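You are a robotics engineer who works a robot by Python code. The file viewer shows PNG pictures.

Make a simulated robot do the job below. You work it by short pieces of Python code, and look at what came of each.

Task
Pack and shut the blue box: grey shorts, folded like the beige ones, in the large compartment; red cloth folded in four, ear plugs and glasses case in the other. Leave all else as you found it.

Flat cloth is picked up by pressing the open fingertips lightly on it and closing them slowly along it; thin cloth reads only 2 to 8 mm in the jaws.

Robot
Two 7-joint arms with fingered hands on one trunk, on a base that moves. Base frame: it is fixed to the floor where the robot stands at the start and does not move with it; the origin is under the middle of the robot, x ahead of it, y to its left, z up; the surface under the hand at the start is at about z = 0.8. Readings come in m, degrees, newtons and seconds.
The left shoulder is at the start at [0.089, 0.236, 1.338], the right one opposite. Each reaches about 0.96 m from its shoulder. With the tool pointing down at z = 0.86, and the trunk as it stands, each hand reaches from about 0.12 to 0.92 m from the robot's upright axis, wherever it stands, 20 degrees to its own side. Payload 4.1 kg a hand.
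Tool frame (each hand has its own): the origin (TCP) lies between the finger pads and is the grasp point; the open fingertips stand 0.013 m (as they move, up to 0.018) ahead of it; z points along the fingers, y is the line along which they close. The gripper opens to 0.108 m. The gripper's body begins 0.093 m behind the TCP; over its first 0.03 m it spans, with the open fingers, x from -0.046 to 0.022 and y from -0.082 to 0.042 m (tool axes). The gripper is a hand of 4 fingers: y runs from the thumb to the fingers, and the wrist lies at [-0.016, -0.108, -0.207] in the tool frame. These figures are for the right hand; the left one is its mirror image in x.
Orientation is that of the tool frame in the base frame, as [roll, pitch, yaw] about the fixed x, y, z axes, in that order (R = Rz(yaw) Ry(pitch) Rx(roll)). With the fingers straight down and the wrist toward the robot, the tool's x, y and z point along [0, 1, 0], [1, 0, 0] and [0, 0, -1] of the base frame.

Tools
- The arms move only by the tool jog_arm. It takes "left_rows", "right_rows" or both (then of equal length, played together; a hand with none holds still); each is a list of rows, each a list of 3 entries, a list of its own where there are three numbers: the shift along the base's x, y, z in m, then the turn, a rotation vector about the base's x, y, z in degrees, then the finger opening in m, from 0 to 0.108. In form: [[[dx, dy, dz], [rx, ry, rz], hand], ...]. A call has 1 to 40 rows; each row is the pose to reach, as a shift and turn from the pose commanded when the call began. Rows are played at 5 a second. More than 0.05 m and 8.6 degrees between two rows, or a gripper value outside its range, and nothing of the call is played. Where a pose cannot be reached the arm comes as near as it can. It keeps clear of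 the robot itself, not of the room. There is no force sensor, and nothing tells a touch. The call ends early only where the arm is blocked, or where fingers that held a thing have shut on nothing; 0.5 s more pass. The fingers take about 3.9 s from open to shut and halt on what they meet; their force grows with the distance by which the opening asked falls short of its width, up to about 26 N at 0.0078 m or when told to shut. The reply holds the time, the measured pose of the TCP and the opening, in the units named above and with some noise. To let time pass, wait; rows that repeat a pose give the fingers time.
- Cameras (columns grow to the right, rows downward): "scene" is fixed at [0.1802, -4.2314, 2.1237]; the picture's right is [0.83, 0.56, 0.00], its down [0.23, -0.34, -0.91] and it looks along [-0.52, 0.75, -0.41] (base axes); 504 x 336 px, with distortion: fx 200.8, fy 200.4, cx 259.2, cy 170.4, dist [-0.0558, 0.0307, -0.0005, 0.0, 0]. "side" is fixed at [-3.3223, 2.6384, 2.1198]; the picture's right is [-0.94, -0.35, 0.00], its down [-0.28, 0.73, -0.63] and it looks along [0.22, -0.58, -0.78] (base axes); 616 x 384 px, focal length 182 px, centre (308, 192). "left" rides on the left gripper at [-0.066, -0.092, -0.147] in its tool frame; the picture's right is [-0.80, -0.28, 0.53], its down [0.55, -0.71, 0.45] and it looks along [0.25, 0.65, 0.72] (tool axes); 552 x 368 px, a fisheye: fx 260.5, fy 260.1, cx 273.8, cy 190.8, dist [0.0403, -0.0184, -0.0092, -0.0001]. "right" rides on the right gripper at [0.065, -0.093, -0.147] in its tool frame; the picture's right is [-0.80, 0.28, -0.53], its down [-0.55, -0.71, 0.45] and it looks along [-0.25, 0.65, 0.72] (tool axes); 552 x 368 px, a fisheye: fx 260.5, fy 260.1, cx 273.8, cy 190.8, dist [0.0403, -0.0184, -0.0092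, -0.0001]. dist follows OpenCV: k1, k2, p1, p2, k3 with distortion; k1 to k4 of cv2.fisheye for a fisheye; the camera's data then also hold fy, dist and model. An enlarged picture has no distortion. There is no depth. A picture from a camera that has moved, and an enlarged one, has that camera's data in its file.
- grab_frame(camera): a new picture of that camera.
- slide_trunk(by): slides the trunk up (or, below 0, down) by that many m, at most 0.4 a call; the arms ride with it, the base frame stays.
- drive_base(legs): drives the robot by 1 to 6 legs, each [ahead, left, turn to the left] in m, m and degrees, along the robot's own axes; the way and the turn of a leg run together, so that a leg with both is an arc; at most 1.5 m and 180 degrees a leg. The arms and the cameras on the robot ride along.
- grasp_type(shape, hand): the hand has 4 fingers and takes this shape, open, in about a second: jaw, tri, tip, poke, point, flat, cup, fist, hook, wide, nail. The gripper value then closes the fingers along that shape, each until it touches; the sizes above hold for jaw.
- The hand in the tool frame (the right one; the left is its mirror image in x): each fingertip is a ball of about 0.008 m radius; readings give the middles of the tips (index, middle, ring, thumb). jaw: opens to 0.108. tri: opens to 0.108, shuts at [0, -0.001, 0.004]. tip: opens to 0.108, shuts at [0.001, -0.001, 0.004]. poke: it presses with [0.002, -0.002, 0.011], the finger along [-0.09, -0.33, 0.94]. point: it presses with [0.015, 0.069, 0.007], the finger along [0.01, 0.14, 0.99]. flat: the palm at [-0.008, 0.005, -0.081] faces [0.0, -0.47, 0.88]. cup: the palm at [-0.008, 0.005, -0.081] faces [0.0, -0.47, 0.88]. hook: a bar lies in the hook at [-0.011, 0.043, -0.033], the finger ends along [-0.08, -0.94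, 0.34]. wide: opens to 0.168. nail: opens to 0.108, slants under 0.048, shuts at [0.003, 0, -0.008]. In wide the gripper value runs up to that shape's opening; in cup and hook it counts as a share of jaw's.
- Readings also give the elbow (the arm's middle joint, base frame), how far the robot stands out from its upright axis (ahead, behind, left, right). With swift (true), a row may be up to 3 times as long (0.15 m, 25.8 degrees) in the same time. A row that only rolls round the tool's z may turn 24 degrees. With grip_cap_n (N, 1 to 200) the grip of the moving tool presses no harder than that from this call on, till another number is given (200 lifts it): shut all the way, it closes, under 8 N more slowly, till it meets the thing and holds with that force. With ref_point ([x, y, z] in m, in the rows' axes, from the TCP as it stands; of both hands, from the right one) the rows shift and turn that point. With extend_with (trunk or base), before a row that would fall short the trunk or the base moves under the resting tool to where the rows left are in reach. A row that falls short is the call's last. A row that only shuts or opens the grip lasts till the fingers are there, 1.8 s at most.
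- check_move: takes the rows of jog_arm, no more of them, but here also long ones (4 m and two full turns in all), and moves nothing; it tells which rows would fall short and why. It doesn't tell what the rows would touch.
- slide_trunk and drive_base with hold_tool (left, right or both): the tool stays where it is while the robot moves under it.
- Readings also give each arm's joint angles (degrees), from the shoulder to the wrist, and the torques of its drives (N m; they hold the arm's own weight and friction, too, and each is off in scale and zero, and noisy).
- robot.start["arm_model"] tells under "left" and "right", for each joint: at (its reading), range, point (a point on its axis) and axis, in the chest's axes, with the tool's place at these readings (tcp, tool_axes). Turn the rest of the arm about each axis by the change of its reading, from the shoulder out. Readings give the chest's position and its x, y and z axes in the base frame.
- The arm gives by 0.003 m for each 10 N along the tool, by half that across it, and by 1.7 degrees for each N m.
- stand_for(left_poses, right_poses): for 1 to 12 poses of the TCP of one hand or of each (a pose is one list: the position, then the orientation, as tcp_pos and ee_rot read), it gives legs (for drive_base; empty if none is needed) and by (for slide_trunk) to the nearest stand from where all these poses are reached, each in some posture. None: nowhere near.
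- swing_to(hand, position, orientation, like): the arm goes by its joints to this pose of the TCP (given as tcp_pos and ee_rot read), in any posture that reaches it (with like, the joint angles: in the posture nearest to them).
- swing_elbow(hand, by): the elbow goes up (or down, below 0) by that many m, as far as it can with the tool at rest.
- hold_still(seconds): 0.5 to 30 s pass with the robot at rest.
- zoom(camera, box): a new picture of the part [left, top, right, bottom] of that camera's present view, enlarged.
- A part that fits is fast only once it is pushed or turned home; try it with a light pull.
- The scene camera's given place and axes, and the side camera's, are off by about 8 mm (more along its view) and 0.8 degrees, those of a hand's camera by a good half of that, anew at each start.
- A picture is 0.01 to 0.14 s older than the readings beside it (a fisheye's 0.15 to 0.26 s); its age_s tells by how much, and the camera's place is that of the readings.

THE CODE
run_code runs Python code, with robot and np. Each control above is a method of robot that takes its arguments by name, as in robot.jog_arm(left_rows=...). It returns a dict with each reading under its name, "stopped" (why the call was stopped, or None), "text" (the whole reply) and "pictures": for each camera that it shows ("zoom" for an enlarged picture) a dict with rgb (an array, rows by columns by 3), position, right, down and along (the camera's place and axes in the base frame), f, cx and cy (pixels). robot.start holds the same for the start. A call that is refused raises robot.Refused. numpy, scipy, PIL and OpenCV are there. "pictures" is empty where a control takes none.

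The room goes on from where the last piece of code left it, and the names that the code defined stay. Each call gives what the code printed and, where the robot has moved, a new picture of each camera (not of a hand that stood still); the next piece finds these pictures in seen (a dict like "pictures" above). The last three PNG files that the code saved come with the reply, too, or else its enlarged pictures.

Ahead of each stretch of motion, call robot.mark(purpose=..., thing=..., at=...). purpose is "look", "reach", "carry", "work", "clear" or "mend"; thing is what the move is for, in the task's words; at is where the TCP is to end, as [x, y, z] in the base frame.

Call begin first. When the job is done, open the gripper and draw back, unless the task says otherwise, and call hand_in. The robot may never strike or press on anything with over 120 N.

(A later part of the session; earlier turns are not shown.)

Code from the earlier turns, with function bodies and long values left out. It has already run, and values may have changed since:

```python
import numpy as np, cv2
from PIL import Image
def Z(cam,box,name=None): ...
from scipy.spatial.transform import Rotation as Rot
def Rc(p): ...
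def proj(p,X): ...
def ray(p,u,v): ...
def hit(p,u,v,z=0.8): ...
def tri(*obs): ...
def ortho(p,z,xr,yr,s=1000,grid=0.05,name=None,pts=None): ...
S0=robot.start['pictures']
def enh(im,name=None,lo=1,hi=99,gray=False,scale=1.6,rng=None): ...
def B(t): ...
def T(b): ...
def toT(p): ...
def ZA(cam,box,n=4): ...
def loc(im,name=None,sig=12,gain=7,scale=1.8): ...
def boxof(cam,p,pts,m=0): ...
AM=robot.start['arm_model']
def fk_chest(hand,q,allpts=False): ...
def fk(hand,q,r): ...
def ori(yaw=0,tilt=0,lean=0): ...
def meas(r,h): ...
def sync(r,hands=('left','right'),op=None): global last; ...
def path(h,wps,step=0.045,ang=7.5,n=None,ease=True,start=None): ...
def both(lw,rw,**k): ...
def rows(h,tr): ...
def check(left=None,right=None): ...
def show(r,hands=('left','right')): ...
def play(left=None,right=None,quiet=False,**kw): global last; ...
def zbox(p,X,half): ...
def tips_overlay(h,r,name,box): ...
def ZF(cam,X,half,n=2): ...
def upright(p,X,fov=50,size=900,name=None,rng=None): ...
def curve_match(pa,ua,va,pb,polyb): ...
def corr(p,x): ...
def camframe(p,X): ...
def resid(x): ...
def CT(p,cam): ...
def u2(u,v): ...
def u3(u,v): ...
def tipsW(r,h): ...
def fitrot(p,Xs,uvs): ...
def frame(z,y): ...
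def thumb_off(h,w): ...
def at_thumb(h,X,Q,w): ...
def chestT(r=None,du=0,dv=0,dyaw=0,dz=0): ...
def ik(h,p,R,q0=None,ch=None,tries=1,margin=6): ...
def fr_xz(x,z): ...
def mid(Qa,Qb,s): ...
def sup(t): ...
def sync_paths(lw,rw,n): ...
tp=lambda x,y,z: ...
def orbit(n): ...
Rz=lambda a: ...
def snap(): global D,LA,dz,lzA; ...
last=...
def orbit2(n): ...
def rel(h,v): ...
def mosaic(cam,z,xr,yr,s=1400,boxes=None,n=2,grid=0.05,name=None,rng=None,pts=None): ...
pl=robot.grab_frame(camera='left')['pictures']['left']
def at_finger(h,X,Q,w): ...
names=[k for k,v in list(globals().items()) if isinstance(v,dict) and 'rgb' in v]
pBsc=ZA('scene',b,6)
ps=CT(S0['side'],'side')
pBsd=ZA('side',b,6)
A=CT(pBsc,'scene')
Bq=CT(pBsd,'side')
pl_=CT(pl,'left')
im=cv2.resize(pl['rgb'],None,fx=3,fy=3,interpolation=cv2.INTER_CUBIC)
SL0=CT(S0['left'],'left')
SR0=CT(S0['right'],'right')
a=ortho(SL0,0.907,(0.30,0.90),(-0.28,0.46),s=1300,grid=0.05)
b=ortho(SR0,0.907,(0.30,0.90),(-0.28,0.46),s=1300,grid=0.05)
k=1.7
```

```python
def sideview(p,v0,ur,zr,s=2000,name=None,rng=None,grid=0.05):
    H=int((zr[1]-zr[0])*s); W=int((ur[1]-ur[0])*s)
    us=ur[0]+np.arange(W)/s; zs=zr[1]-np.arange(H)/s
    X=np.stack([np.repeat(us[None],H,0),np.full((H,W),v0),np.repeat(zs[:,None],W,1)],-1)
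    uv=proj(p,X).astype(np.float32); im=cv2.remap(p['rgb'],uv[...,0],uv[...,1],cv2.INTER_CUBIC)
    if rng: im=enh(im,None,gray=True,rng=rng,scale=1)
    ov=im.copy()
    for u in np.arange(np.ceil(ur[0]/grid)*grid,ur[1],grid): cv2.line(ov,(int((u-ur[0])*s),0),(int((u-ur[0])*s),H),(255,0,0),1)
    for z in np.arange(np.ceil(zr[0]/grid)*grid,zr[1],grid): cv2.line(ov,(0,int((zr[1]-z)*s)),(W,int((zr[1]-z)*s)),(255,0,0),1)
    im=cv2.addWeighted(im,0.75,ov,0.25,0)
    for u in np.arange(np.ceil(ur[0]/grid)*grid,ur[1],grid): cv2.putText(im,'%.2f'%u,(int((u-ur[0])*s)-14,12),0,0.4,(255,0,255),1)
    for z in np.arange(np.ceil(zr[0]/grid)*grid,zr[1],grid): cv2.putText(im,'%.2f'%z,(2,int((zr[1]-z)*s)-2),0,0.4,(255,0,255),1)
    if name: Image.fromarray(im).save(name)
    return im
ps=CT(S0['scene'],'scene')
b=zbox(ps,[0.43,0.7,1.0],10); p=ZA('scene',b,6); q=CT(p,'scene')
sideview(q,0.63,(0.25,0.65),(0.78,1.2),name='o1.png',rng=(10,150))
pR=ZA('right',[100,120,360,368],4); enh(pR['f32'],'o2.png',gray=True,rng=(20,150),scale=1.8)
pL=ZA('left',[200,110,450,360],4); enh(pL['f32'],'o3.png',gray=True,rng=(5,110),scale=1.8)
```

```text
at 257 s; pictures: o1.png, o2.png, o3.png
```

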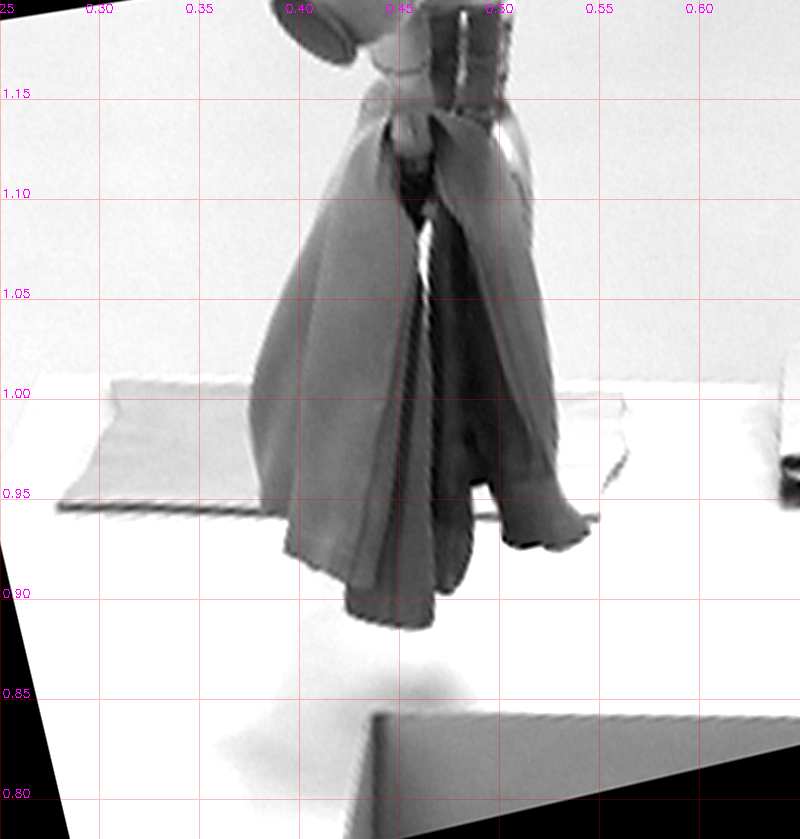

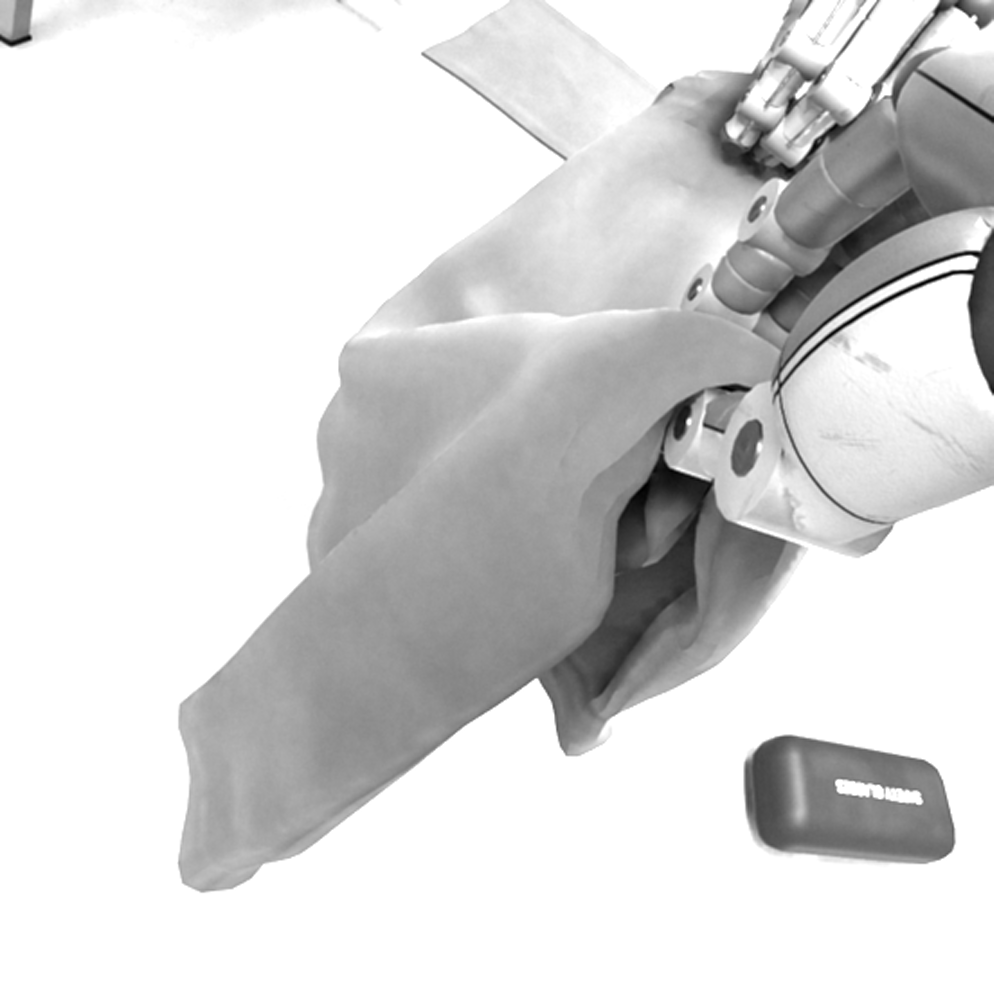

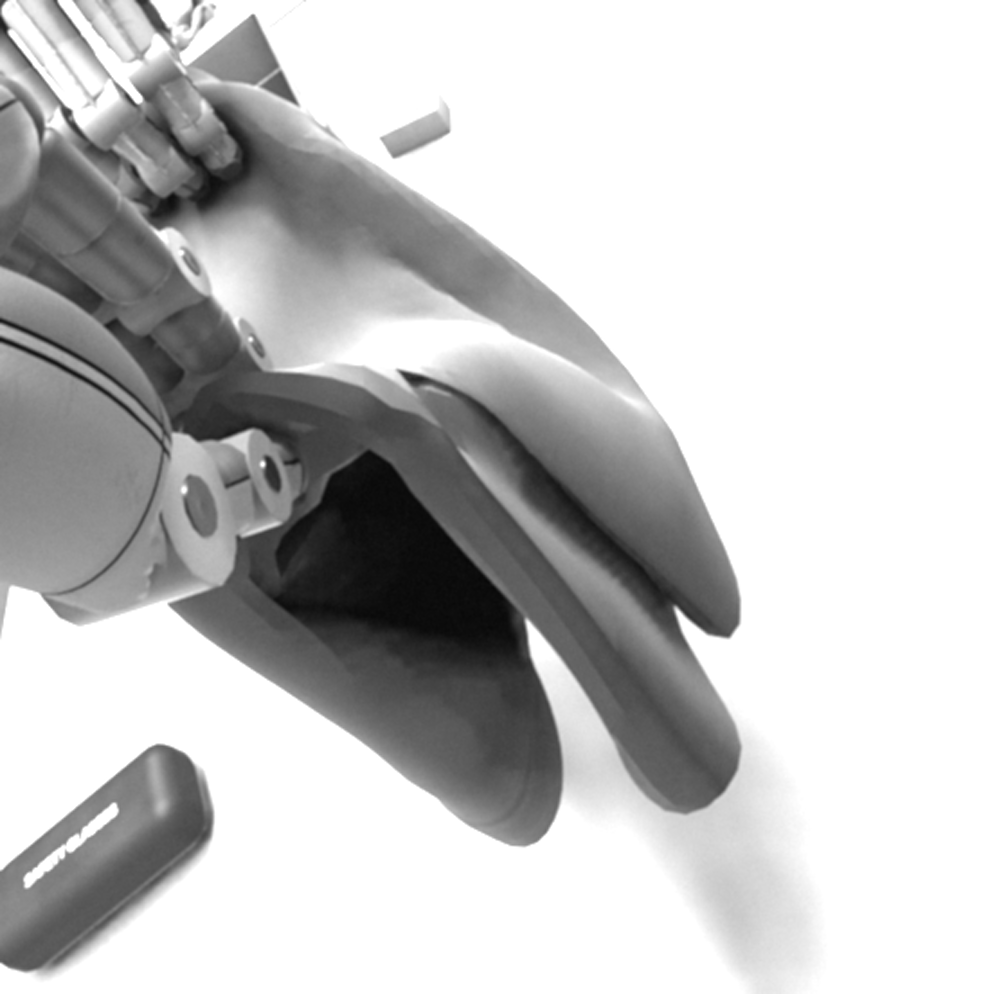

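```python
print(last['robot x, y, heading'],last['stands out'],last['trunk travel left (down, up)'],T(last['chest position']))
print(AM['left']['range'],AM['right']['range'])
def Ry(a): return Rot.from_euler('y',-a,degrees=True).as_matrix()   # + : fingers point ahead
def chest_at(ub,vb,hd,dz=0):
    x,y,h=last['robot x, y, heading']; b0=T([x,y,0]); h0=h+7
    c,C=chestT(); Rr_=Rz(hd-h0)
    return Rr_@(c-b0)+np.array([ub,vb,dz]),Rr_@C
PATHuz=[(0.60,1.18,10),(0.70,1.10,20),(0.755,1.045,25),(0.68,1.0,25),(0.58,0.91,20),(0.515,0.835,12)]
for ub,vb,hd,dz in ((0,0.22,0,0),(0,0.22,0,0.06),(0,0.29,-10,0.06),(0.02,0.22,0,0.06)):
    ch=chest_at(ub,vb,hd,dz); print(ub,vb,hd,dz)
    for h,v,yw in (('left',0.308,-90),('right',0.135,90)):
        q0=None
        for u,z,ln in PATHuz:
            o=ik(h,[u,v,z],Ry(ln)@ori(yw,0),q0=q0,ch=ch); q0=o[0]; print('  ',h,u,z,o)
```

```text
[0.0276, 0.7693, -16.7] [0.64, 0.29, 0.62, 0.48] [-0.832, 0.108] [-0.06079288  0.76590011  1.3248    ]
[[-66.0, 170.0], [-23.0, 147.0], [-147.0, 147.0], [2.0, 144.0], [-164.0, 164.0], [-115.0, 115.0], [-172.0, 172.0]] [[-66.0, 170.0], [-23.0, 147.0], [-147.0, 147.0], [2.0, 144.0], [-164.0, 164.0], [-115.0, 115.0], [-172.0, 172.0]]
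0 0.22 0 0
   left 0.6 1.18 (array([ 91.,  62., -89.,  95., -55.,  46., 125.]), np.float64(0.0), np.float64(0.0), array([0.39, 0.69, 1.42]))
   left 0.7 1.1 (array([ 77.,  52., -80.,  79., -65.,  43., 113.]), np.float64(0.0), np.float64(0.0), array([0.42, 0.66, 1.33]))
   left 0.755 1.045 (array([ 70.,  44., -74.,  66., -68.,  42., 103.]), np.float64(0.0), np.float64(0.0), array([0.43, 0.63, 1.28]))
   left 0.68 1.0 (array([ 67.,  51., -78.,  82., -78.,  32., 115.]), np.float64(0.0), np.float64(0.0), array([0.4 , 0.67, 1.27]))
   left 0.58 0.91 (array([ 50.,  50., -68.,  93., -98.,  36., 127.]), np.float64(0.0), np.float64(0.0), array([0.36, 0.69, 1.19]))
   left 0.515 0.835 (array([  36.,   45.,  -59.,   91., -102.,   43.,  123.]), np.float64(0.0), np.float64(0.0), array([0.3 , 0.68, 1.11]))
   right 0.6 1.18 (array([ 96.,  61., -98.,  96., -48.,  41., 120.]), np.float64(0.0), np.float64(0.0), array([ 0.39, -0.24,  1.45]))
   right 0.7 1.1 (array([ 78.,  51., -81.,  78., -64.,  42., 113.]), np.float64(0.0), np.float64(0.0), array([ 0.42, -0.21,  1.34]))
   right 0.755 1.045 (array([ 70.,  43., -74.,  66., -68.,  42., 103.]), np.float64(0.0), np.float64(0.0), array([ 0.43, -0.19,  1.28]))
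   right 0.68 1.0 (array([ 67.,  50., -78.,  82., -78.,  32., 115.]), np.float64(0.0), np.float64(0.0), array([ 0.4 , -0.23,  1.27]))
   right 0.58 0.91 (array([ 50.,  49., -68.,  92., -98.,  36., 127.]), np.float64(0.0), np.float64(0.0), array([ 0.36, -0.25,  1.19]))
   right 0.515 0.835 (array([  36.,   44.,  -60.,   91., -102.,   43.,  124.]), np.float64(0.0), np.float64(0.0), array([ 0.31, -0.24,  1.11]))
0 0.22 0 0.06
   left 0.6 1.18 (array([ 84.,  60., -88.,  95., -60.,  42., 124.]), np.float64(0.0), np.float64(0.0), array([0.4 , 0.69, 1.44]))
   left 0.7 1.1 (array([ 71.,  49., -78.,  76., -68.,  40., 111.]), np.float64(0.0), np.float64(0.0), array([0.42, 0.65, 1.35]))
   left 0.755 1.045 (array([ 65.,  41., -72.,  62., -70.,  39.,  98.]), np.float64(0.0), np.float64(0.0), array([0.42, 0.62, 1.29]))
   left 0.68 1.0 (array([ 61.,  47., -77.,  78., -79.,  30., 110.]), np.float64(0.0), np.float64(0.0), array([0.4 , 0.66, 1.29]))
   left 0.58 0.91 (array([ 47.,  46., -71.,  86., -96.,  31., 120.]), np.float64(0.0), np.float64(0.0), array([0.35, 0.68, 1.22]))
   left 0.515 0.835 (array([ 37.,  42., -68.,  83., -96.,  34., 116.]), np.float64(0.0), np.float64(0.0), array([0.31, 0.67, 1.16]))
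   right 0.6 1.18 (array([  94.,   59., -104.,   96.,  -46.,   33.,  115.]), np.float64(0.0), np.float64(0.0), array([ 0.4 , -0.23,  1.49]))
   right 0.7 1.1 (array([ 73.,  49., -82.,  76., -65.,  38., 110.]), np.float64(0.0), np.float64(0.0), array([ 0.42, -0.21,  1.36]))
   right 0.755 1.045 (array([ 65.,  40., -72.,  61., -70.,  39.,  98.]), np.float64(0.0), np.float64(0.0), array([ 0.42, -0.17,  1.29]))
   right 0.68 1.0 (array([ 61.,  46., -77.,  77., -79.,  30., 110.]), np.float64(0.0), np.float64(0.0), array([ 0.4 , -0.21,  1.29]))
   right 0.58 0.91 (array([ 47.,  45., -71.,  85., -96.,  31., 120.]), np.float64(0.0), np.float64(0.0), array([ 0.35, -0.23,  1.21]))
   right 0.515 0.835 (array([ 38.,  42., -69.,  82., -96.,  34., 116.]), np.float64(0.0), np.float64(0.0), array([ 0.31, -0.23,  1.16]))
0 0.29 -10 0.06
   left 0.6 1.18 (array([ 88.,  66., -95., 101., -64.,  35., 136.]), np.float64(0.0), np.float64(0.0), array([0.45, 0.71, 1.47]))
   left 0.7 1.1 (array([ 73.,  57., -84.,  84., -73.,  33., 124.]), np.float64(0.0), np.float64(0.0), array([0.47, 0.69, 1.38]))
   left 0.755 1.045 (array([ 65.,  50., -77.,  71., -73.,  31., 112.]), np.float64(0.0), np.float64(0.0), array([0.47, 0.66, 1.32]))
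   left 0.68 1.0 (array([  48.,   49.,  -56.,   85., -102.,   40.,  127.]), np.float64(0.0), np.float64(0.0), array([0.43, 0.69, 1.24]))
   left 0.58 0.91 (array([  28.,   42.,  -43.,   92., -117.,   47.,  128.]), np.float64(0.0), np.float64(0.0), array([0.35, 0.7 , 1.14]))
   left 0.515 0.835 (array([  19.,   36.,  -40.,   89., -118.,   49.,  122.]), np.float64(0.0), np.float64(0.0), array([0.29, 0.68, 1.09]))
   right 0.6 1.18 (array([  94.,   52., -103.,   88.,  -39.,   40.,  103.]), np.float64(0.0), np.float64(0.0), array([ 0.34, -0.19,  1.48]))
   right 0.7 1.1 (array([ 75.,  40., -82.,  66., -57.,  45.,  96.]), np.float64(0.0), np.float64(0.0), array([ 0.37, -0.16,  1.35]))
   right 0.755 1.045 (array([ 67.,  29., -69.,  48., -65.,  47.,  84.]), np.float64(0.0), np.float64(0.0), array([ 0.38, -0.11,  1.28]))
   right 0.68 1.0 (array([ 61.,  37., -72.,  67., -72.,  39.,  93.]), np.float64(0.0), np.float64(0.0), array([ 0.34, -0.16,  1.26]))
   right 0.58 0.91 (array([ 51.,  40., -74.,  77., -81.,  34., 100.]), np.float64(0.0), np.float64(0.0), array([ 0.29, -0.19,  1.21]))
   right 0.515 0.835 (array([ 43.,  38., -74.,  75., -81.,  36.,  98.]), np.float64(0.0), np.float64(0.0), array([ 0.26, -0.18,  1.17]))
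0.02 0.22 0 0.06
   left 0.6 1.18 (array([ 88.,  62., -94.,  99., -58.,  38., 125.]), np.float64(0.0), np.float64(0.0), array([0.41, 0.69, 1.47]))
   left 0.7 1.1 (array([ 72.,  51., -80.,  81., -70.,  38., 114.]), np.float64(0.0), np.float64(0.0), array([0.43, 0.66, 1.36]))
   left 0.755 1.045 (array([ 65.,  43., -74.,  68., -71.,  37., 102.]), np.float64(0.0), np.float64(0.0), array([0.44, 0.63, 1.3 ]))
   left 0.68 1.0 (array([ 60.,  48., -76.,  82., -84.,  30., 115.]), np.float64(0.0), np.float64(0.0), array([0.41, 0.67, 1.29]))
   left 0.58 0.91 (array([  36.,   43.,  -55.,   90., -106.,   42.,  120.]), np.float64(0.0), np.float64(0.0), array([0.33, 0.68, 1.16]))
   left 0.515 0.835 (array([  30.,   41.,  -60.,   86., -104.,   39.,  118.]), np.float64(0.0), np.float64(0.0), array([0.3 , 0.67, 1.14]))
   right 0.6 1.18 (array([  99.,   60., -111.,  101.,  -42.,   28.,  114.]), np.float64(0.0), np.float64(0.0), array([ 0.41, -0.23,  1.51]))
   right 0.7 1.1 (array([ 74.,  51., -83.,  81., -67.,  36., 113.]), np.float64(0.0), np.float64(0.0), array([ 0.43, -0.22,  1.37]))
   right 0.755 1.045 (array([ 65.,  43., -74.,  67., -72.,  37., 102.]), np.float64(0.0), np.float64(0.0), array([ 0.44, -0.19,  1.3 ]))
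   right 0.68 1.0 (array([ 60.,  47., -76.,  81., -84.,  30., 115.]), np.float64(0.0), np.float64(0.0), array([ 0.41, -0.23,  1.29]))
   right 0.58 0.91 (array([  36.,   42.,  -55.,   89., -107.,   42.,  120.]), np.float64(0.0), np.float64(0.0), array([ 0.33, -0.23,  1.17]))
   right 0.515 0.835 (array([  31.,   41.,  -60.,   86., -104.,   39.,  118.]), np.float64(0.0), np.float64(0.0), array([ 0.3 , -0.23,  1.14]))
at 257 s; pictures: none, as the robot has not moved
```

```python
robot.mark(purpose='carry',thing='grey shorts to the large compartment',at=B([0.52,0.26,1.19]).tolist())
L,Rr=sync_paths([([0.475,0.806,1.19],Rz(-5)@Ry(6)@ori(-90,10),0)],[([0.46,0.629,1.19],Rz(-5)@Ry(6)@ori(90,10),0)],4)
c=check(L,Rr)
if 'every row' in c['text']:
    r=play(L,Rr)
    r=robot.drive_base(legs=[[0.1035,-0.540,10]]); print(r['text'][:300]); sync(r); show(r)
    x,y,h=r['robot x, y, heading']; print(T([x,y,0]),h+7)
    ps=CT(S0['side'],'side')
    b=zbox(ps,[0.55,0.25,1.02],22); p=ZA('side',b,3); enh(p['f32'],'o2.png',scale=1.6)
```

```text
CHECK every row is in reach
left fingertips at the last pose, as now bent (base frame): [[0.562, 0.729, 1.186], [0.578, 0.73, 1.189], [0.596, 0.733, 1.194], [0.568, 0.743, 1.189]]
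right fingertips at the last pose, as now bent (base frame): [[0.53, 0.585, 1.188], [0.546, 0.58, 1.19], [0.562, 0.572, 1.194], [0.531, 0.566, 1.19]]
left T [0.4755 0.8048 1.19  ] err [ 0.0005 -0.0012  0.    ] rot err 0.4 w 0.0021 q [105.1, 76.6, -116.6, 115.0, -24.4, 27.9, 100.9] tq [16.47, 3.23, 8.55, -1.4, 0.98, -0.23, 0.04] elbow [0.33 1.22 1.49]
right T [0.4601 0.6292 1.1898] err [ 0.0001  0.0002 -0.0002] rot err 0.3 w 0.0078 q [121.3, 57.5, -135.9, 115.2, 18.7, 25.1, 63.4] tq [21.9, 4.98, 6.3, -3.58, 0.45, 0.53, 0.09] elbow [0.22 0.3  1.56]
t 258.6 stopped None
time_s: 262.5
left_tcp_pos: [0.5567, 0.2866, 1.1896]
left_ee_rot: [169.7, -5.8, -1.8]
left_gripper_width: 0.0016
left_shape: jaw
left_fingertips: [[-0.0051, 0.0144, 0.0063], [0.0104, 0.0103, 0.0037], [0.0283, 0.0029, 0.0005], [-0.0018, -0.0012, 0.0002]]
left_joint angles: [105.1, 76.6, -116.6, 115.1
left T [0.5176 0.3523 1.1896] err [0. 0. 0.] rot err 0.0 w 0.0016 q [105.1, 76.6, -116.6, 115.1, -24.4, 27.8, 100.8] tq [17.44, 3.6, 9.21, -1.07, 1.02, -0.19, 0.07] elbow [0.29 0.74 1.49]
right T [0.5336 0.1768 1.1902] err [0. 0. 0.] rot err 0.0 w 0.0062 q [121.4, 57.5, -135.9, 115.3, 18.7, 25.1, 63.4] tq [22.65, 5.39, 7.39, -3.39, 0.46, 0.35, 0.06] elbow [ 0.36 -0.19  1.56]
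t 262.5 stopped None
[-0.00645891  0.21753432  0.        ] 0.40000000000000036
at 263 s; pictures: scene, right, left, side, o2.png
```

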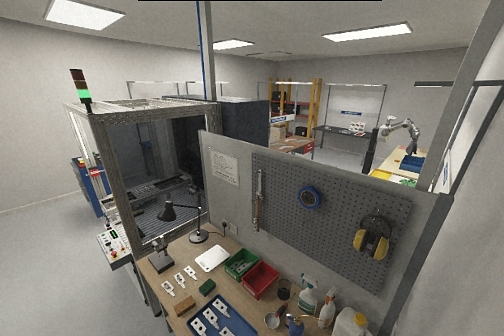

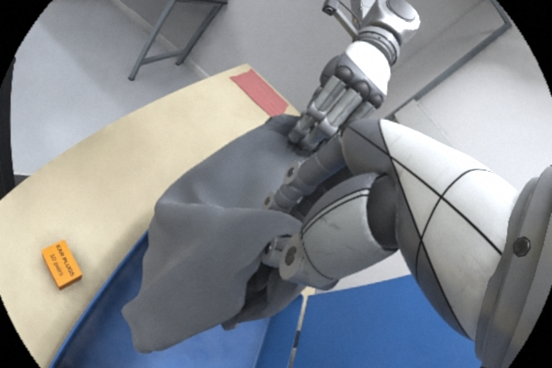

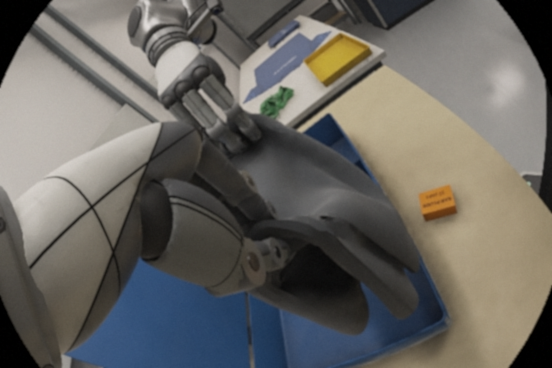

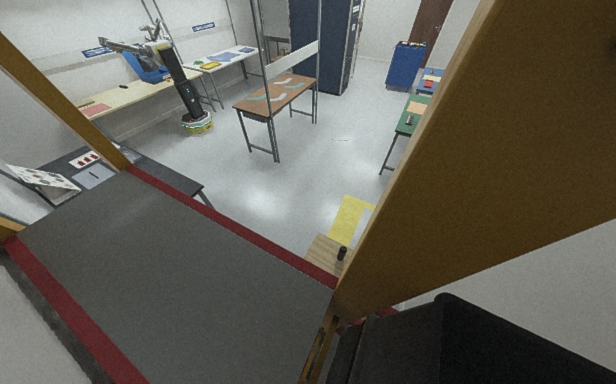

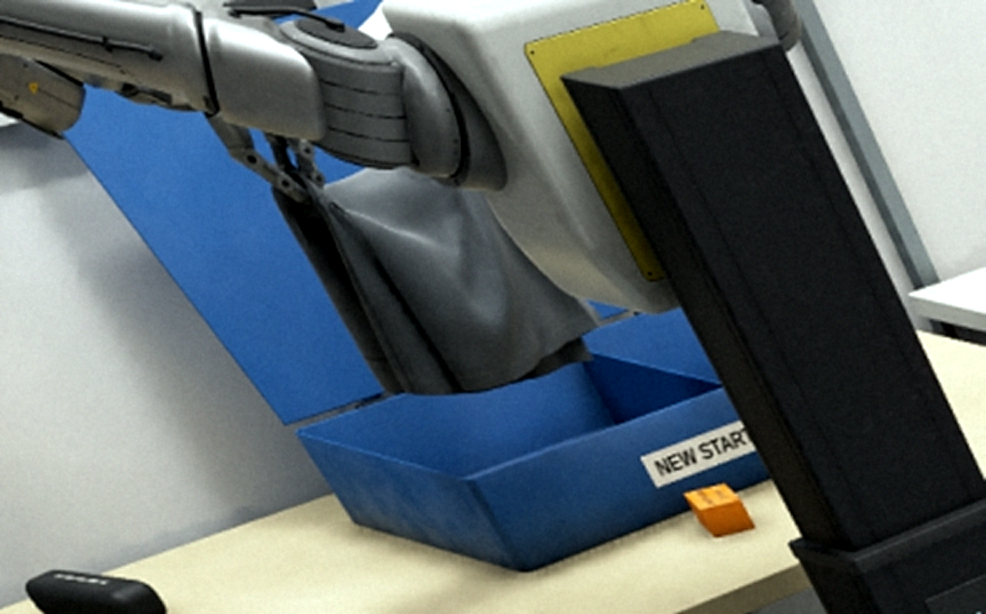

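```python
def box_edges():
    u0,u1,v0,v1,z0,z1=0.45,0.81,-0.226,0.39,0.80,0.908
    E=[]
    for z in (z0,z1): E+=[((u0,v0,z),(u0,v1,z)),((u0,v1,z),(u1,v1,z)),((u1,v1,z),(u1,v0,z)),((u1,v0,z),(u0,v0,z))]
    for u in (u0,u1):
        for v in (v0,v1): E.append(((u,v,z0),(u,v,z1)))
    E.append(((u0,0.007,0.90),(u1,0.007,0.90)))
    return E
def overlay(p,cam,E,name=None,scale=2.5,col=(255,0,0)):
    q=CT(p,cam); im=cv2.resize(p['rgb'],None,fx=scale,fy=scale,interpolation=cv2.INTER_CUBIC)
    for a,b in E:
        X=np.linspace(a,b,40); uv=(proj(q,X)+0.5)*scale-0.5
        for x,y in uv:
            if 0<=x<im.shape[1] and 0<=y<im.shape[0]: cv2.circle(im,(int(round(x)),int(round(y))),1,col,-1)
    if name: Image.fromarray(im).save(name)
    return im
pl=robot.grab_frame(camera='left')['pictures']['left']; pr=robot.grab_frame(camera='right')['pictures']['right']
overlay(pl,'left',box_edges(),'o1.png'); overlay(pr,'right',box_edges(),'o2.png')
def frontview(p,u0,vr,zr,s=2000,name=None,rng=None,grid=0.05):
    H=int((zr[1]-zr[0])*s); W=int((vr[1]-vr[0])*s)
    vs=vr[1]-np.arange(W)/s; zs=zr[1]-np.arange(H)/s
    X=np.stack([np.full((H,W),u0),np.repeat(vs[None],H,0),np.repeat(zs[:,None],W,1)],-1)
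    uv=proj(p,X).astype(np.float32); im=cv2.remap(p['rgb'],uv[...,0],uv[...,1],cv2.INTER_CUBIC)
    if rng: im=enh(im,None,gray=True,rng=rng,scale=1)
    ov=im.copy()
    for v in np.arange(np.ceil(vr[0]/grid)*grid,vr[1],grid): cv2.line(ov,(int((vr[1]-v)*s),0),(int((vr[1]-v)*s),H),(255,0,0),1)
    for z in np.arange(np.ceil(zr[0]/grid)*grid,zr[1],grid): cv2.line(ov,(0,int((zr[1]-z)*s)),(W,int((zr[1]-z)*s)),(255,0,0),1)
    im=cv2.addWeighted(im,0.75,ov,0.25,0)
    for v in np.arange(np.ceil(vr[0]/grid)*grid,vr[1],grid): cv2.putText(im,'%.2f'%v,(int((vr[1]-v)*s)-14,12),0,0.4,(255,0,255),1)
    for z in np.arange(np.ceil(zr[0]/grid)*grid,zr[1],grid): cv2.putText(im,'%.2f'%z,(2,int((zr[1]-z)*s)-2),0,0.4,(255,0,255),1)
    if name: Image.fromarray(im).save(name)
    return im
b=zbox(CT(S0['side'],'side'),[0.5,0.25,1.07],10); p=ZA('side',b,5)
frontview(CT(p,'side'),0.50,(0.0,0.45),(0.88,1.25),name='o3.png')
```

```text
at 264 s; pictures: o1.png, o2.png, o3.png
```

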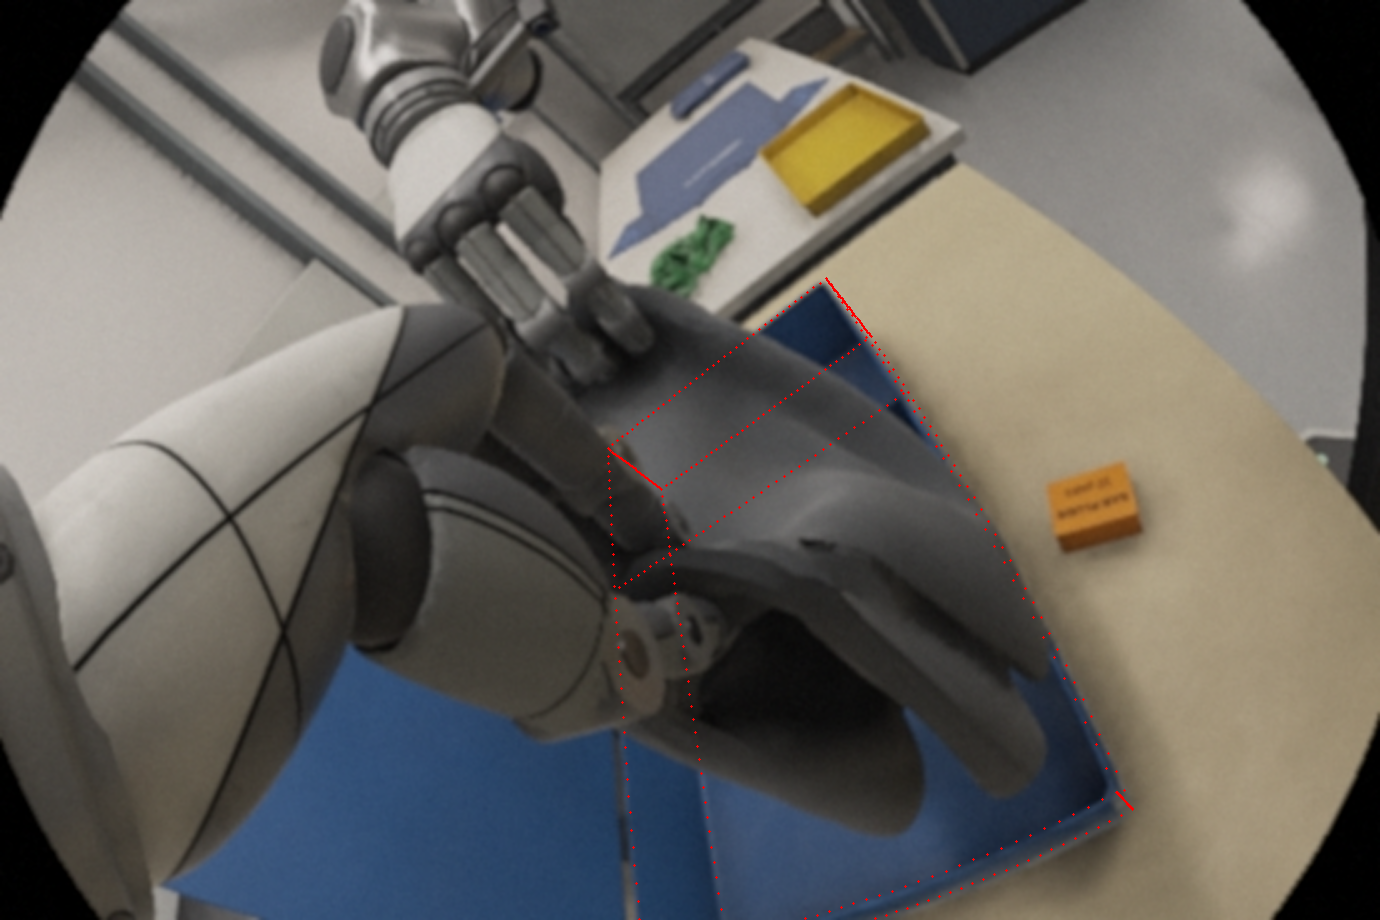

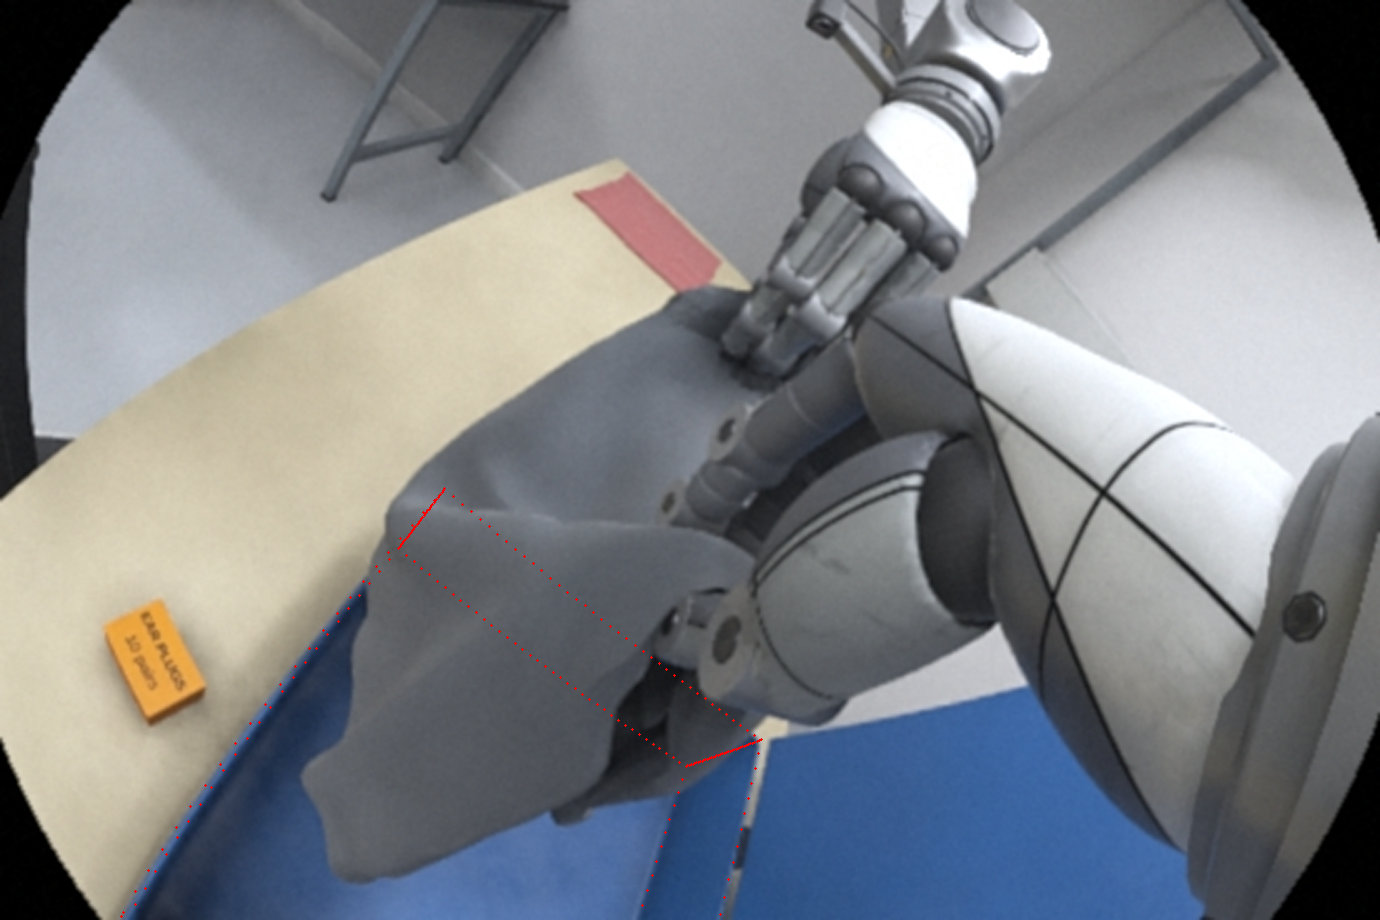

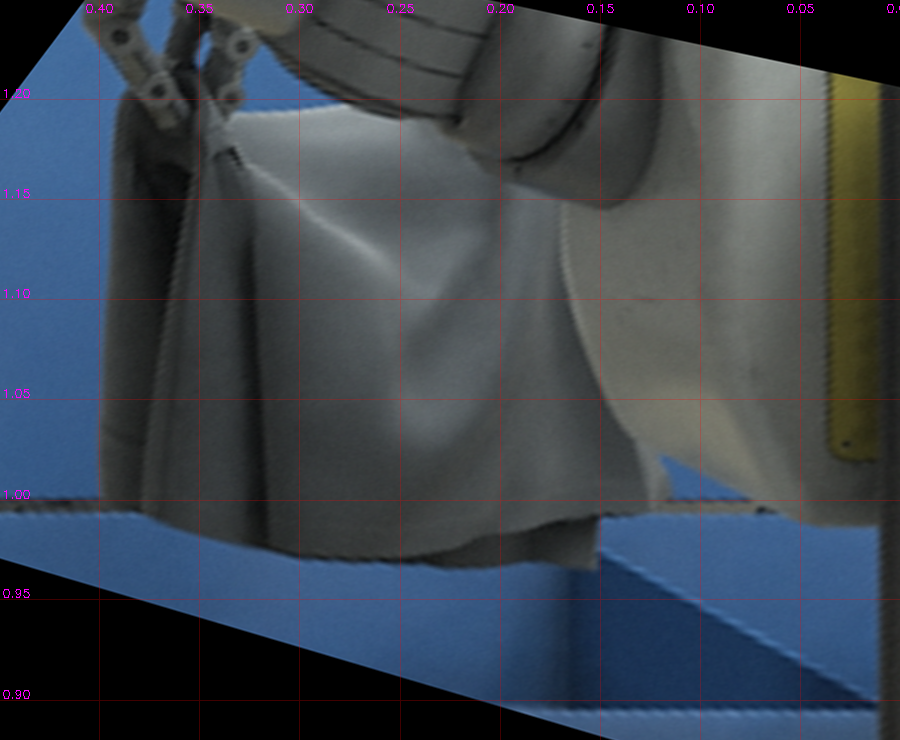

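```python
def pairpath(pts,vL=0.31,vR=0.134):
    lw=[([u,vL,z],Ry(ln)@ori(-90,tl),0) for u,z,ln,tl in pts]; rw=[([u,vR,z],Ry(ln)@ori(90,tl),0) for u,z,ln,tl in pts]
    return lw,rw
robot.mark(purpose='carry',thing='grey shorts into the large compartment',at=B([0.66,0.222,0.985]).tolist())
lw,rw=pairpath([(0.60,1.17,12,9),(0.665,1.125,18,8),(0.715,1.075,22,7),(0.752,1.037,25,6),(0.715,1.01,25,5),(0.66,0.985,25,4)])
lw[0]=([0.60,0.322,1.17],lw[0][1],0); rw[0]=([0.605,0.146,1.17],rw[0][1],0)
L,Rr=sync_paths(lw,rw,16)
c=check(L,Rr)
if 'every row' in c['text']:
    r=play(L,Rr)
    b=zbox(CT(S0['scene'],'scene'),[0.62,0.2,0.92],10); p=ZA('scene',b,4)
    sideview(CT(p,'scene'),0.13,(0.42,0.85),(0.78,1.1),name='o1.png')
    pR=ZA('right',[60,90,360,368],3); enh(pR['f32'],'o2.png',scale=1.6)
    pL=ZA('left',[200,90,500,368],3); enh(pL['f32'],'o3.png',scale=1.6)
```

```text
CHECK every row is in reach
left fingertips at the last pose, as now bent (base frame): [[0.688, 0.213, 0.979], [0.701, 0.216, 0.986], [0.717, 0.221, 0.997], [0.691, 0.229, 0.983]]
right fingertips at the last pose, as now bent (base frame): [[0.665, 0.066, 0.977], [0.684, 0.065, 0.986], [0.698, 0.059, 0.997], [0.669, 0.049, 0.983]]
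left T [0.6595 0.3096 0.9845] err [-0.0005 -0.0004 -0.0005] rot err 0.3 w 0.0016 q [79.4, 52.6, -108.3, 90.0, -27.2, 10.4, 75.7] tq [22.65, 8.27, 9.27, -0.66, 0.69, -0.24, -0.15] elbow [0.4  0.66 1.33]
right T [0.6597 0.1342 0.9849] err [-0.0003  0.0002 -0.0001] rot err 0.3 w 0.0062 q [84.0, 52.5, -115.7, 98.7, 12.0, 1.5, 40.0] tq [25.89, 12.32, 8.04, -0.99, -0.07, 0.09, 0.04] elbow [ 0.41 -0.22  1.36]
t 268.1 stopped None
at 269 s; pictures: scene, right, left, side, o1.png, o2.png, o3.png
```

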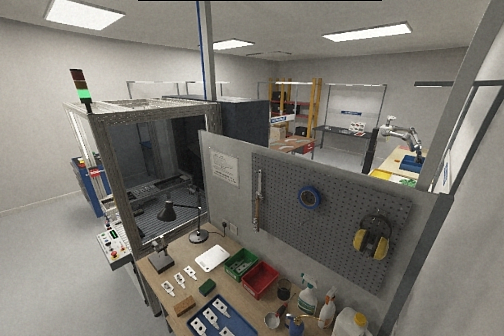

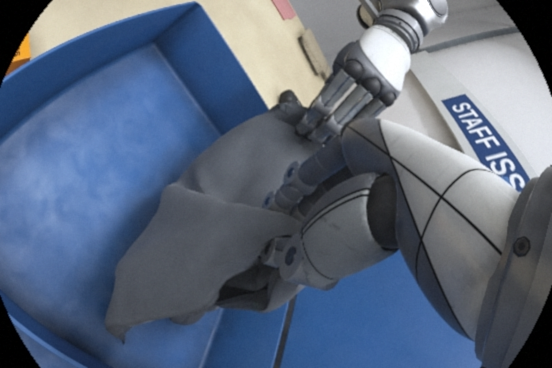

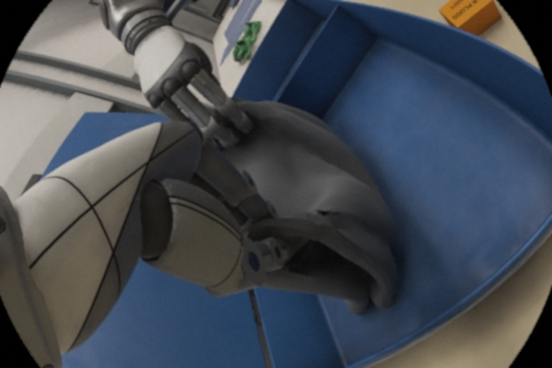

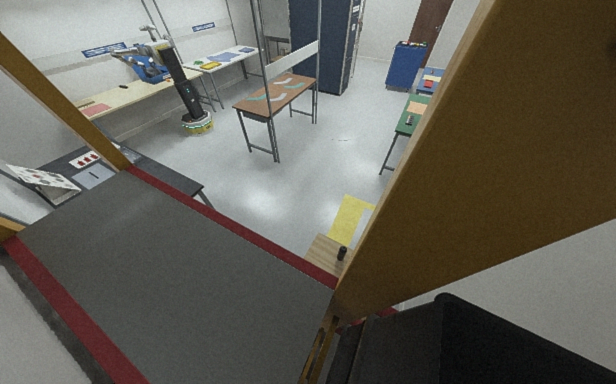

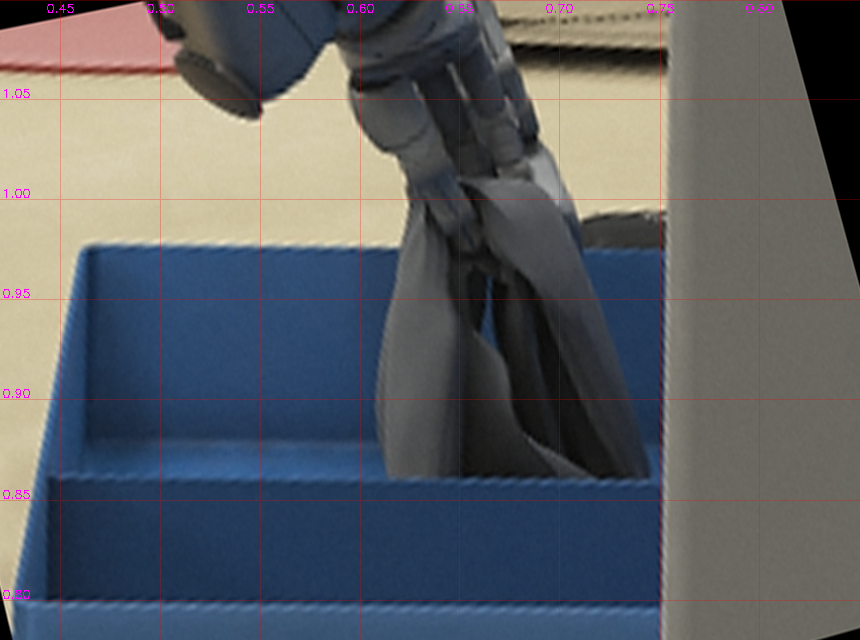

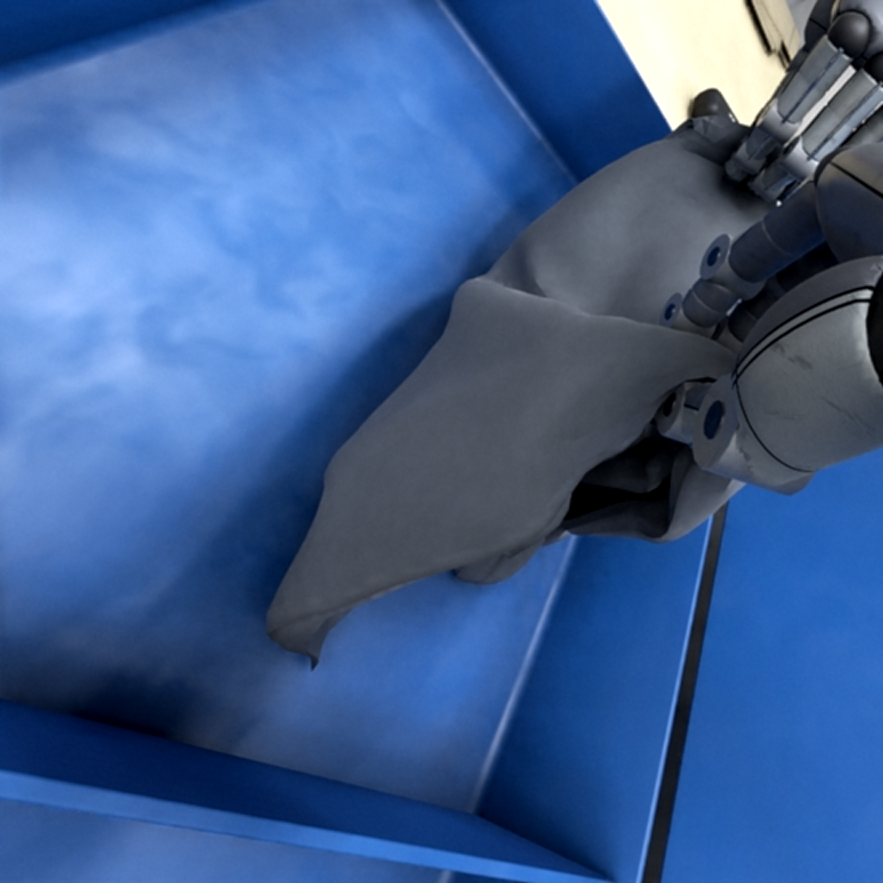

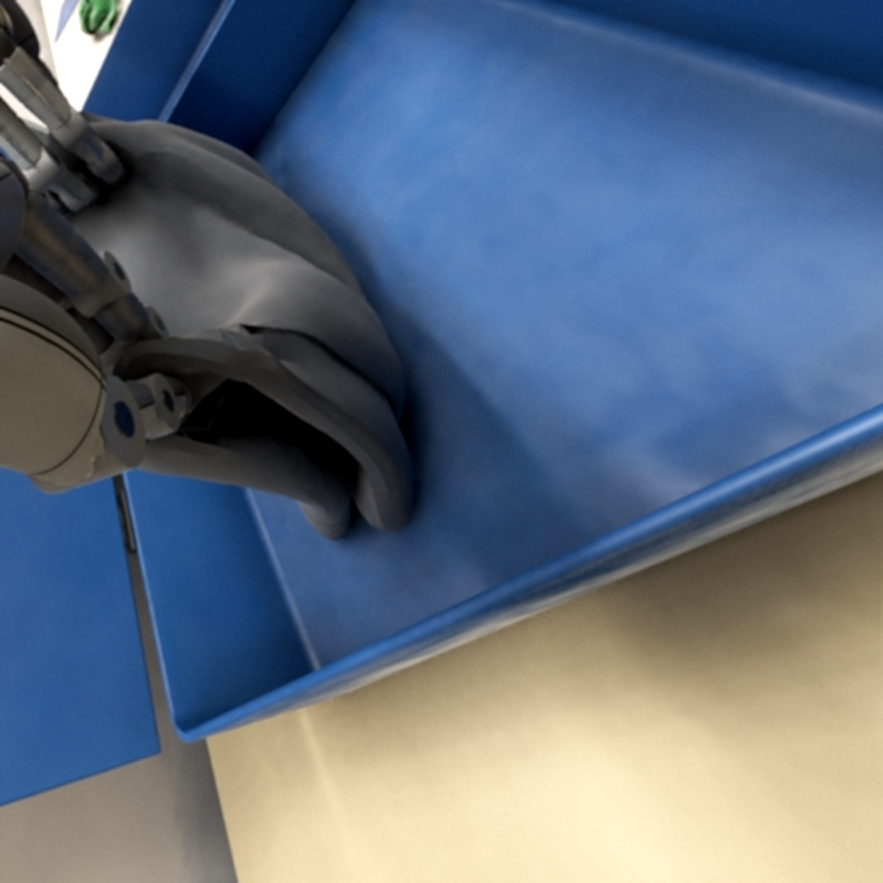

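```python
robot.mark(purpose='carry',thing='grey shorts into the large compartment',at=B([0.52,0.222,0.848]).tolist())
lw,rw=pairpath([(0.60,0.96,22,3),(0.545,0.92,18,2),(0.515,0.88,14,1),(0.52,0.848,10,0)])
L,Rr=sync_paths(lw,rw,10)
c=check(L,Rr)
if 'every row' in c['text']:
    r=play(L,Rr)
    b=zbox(CT(S0['scene'],'scene'),[0.62,0.2,0.92],10); p=ZA('scene',b,4)
    sideview(CT(p,'scene'),0.13,(0.42,0.85),(0.78,1.1),name='o1.png')
    pR=ZA('right',[130,90,490,368],3); enh(pR['f32'],'o2.png',scale=1.8)
    pL=ZA('left',[70,90,430,368],3); enh(pL['f32'],'o3.png',scale=1.8)
```

```text
CHECK every row is in reach
left fingertips at the last pose, as now bent (base frame): [[0.547, 0.231, 0.841], [0.563, 0.233, 0.846], [0.58, 0.238, 0.853], [0.551, 0.247, 0.847]]
right fingertips at the last pose, as now bent (base frame): [[0.525, 0.083, 0.841], [0.544, 0.082, 0.845], [0.561, 0.075, 0.852], [0.53, 0.066, 0.847]]
left T [0.5191 0.3088 0.8481] err [-0.0009 -0.0012  0.0001] rot err 0.2 w 0.0016 q [73.4, 47.4, -120.1, 96.9, -25.9, 1.9, 79.7] tq [19.83, 8.86, 6.61, 1.94, 0.25, -0.05, 0.04] elbow [0.4  0.65 1.28]
right T [0.5193 0.1341 0.8483] err [-0.0007  0.0001  0.0003] rot err 0.5 w 0.0041 q [71.9, 48.5, -118.7, 105.1, 11.9, -6.5, 40.7] tq [22.7, 11.4, 6.49, 1.36, -0.4, 0.14, 0.03] elbow [ 0.4  -0.22  1.28]
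t 271.1 stopped None
at 271 s; pictures: scene, right, left, side, o1.png, o2.png, o3.png
```

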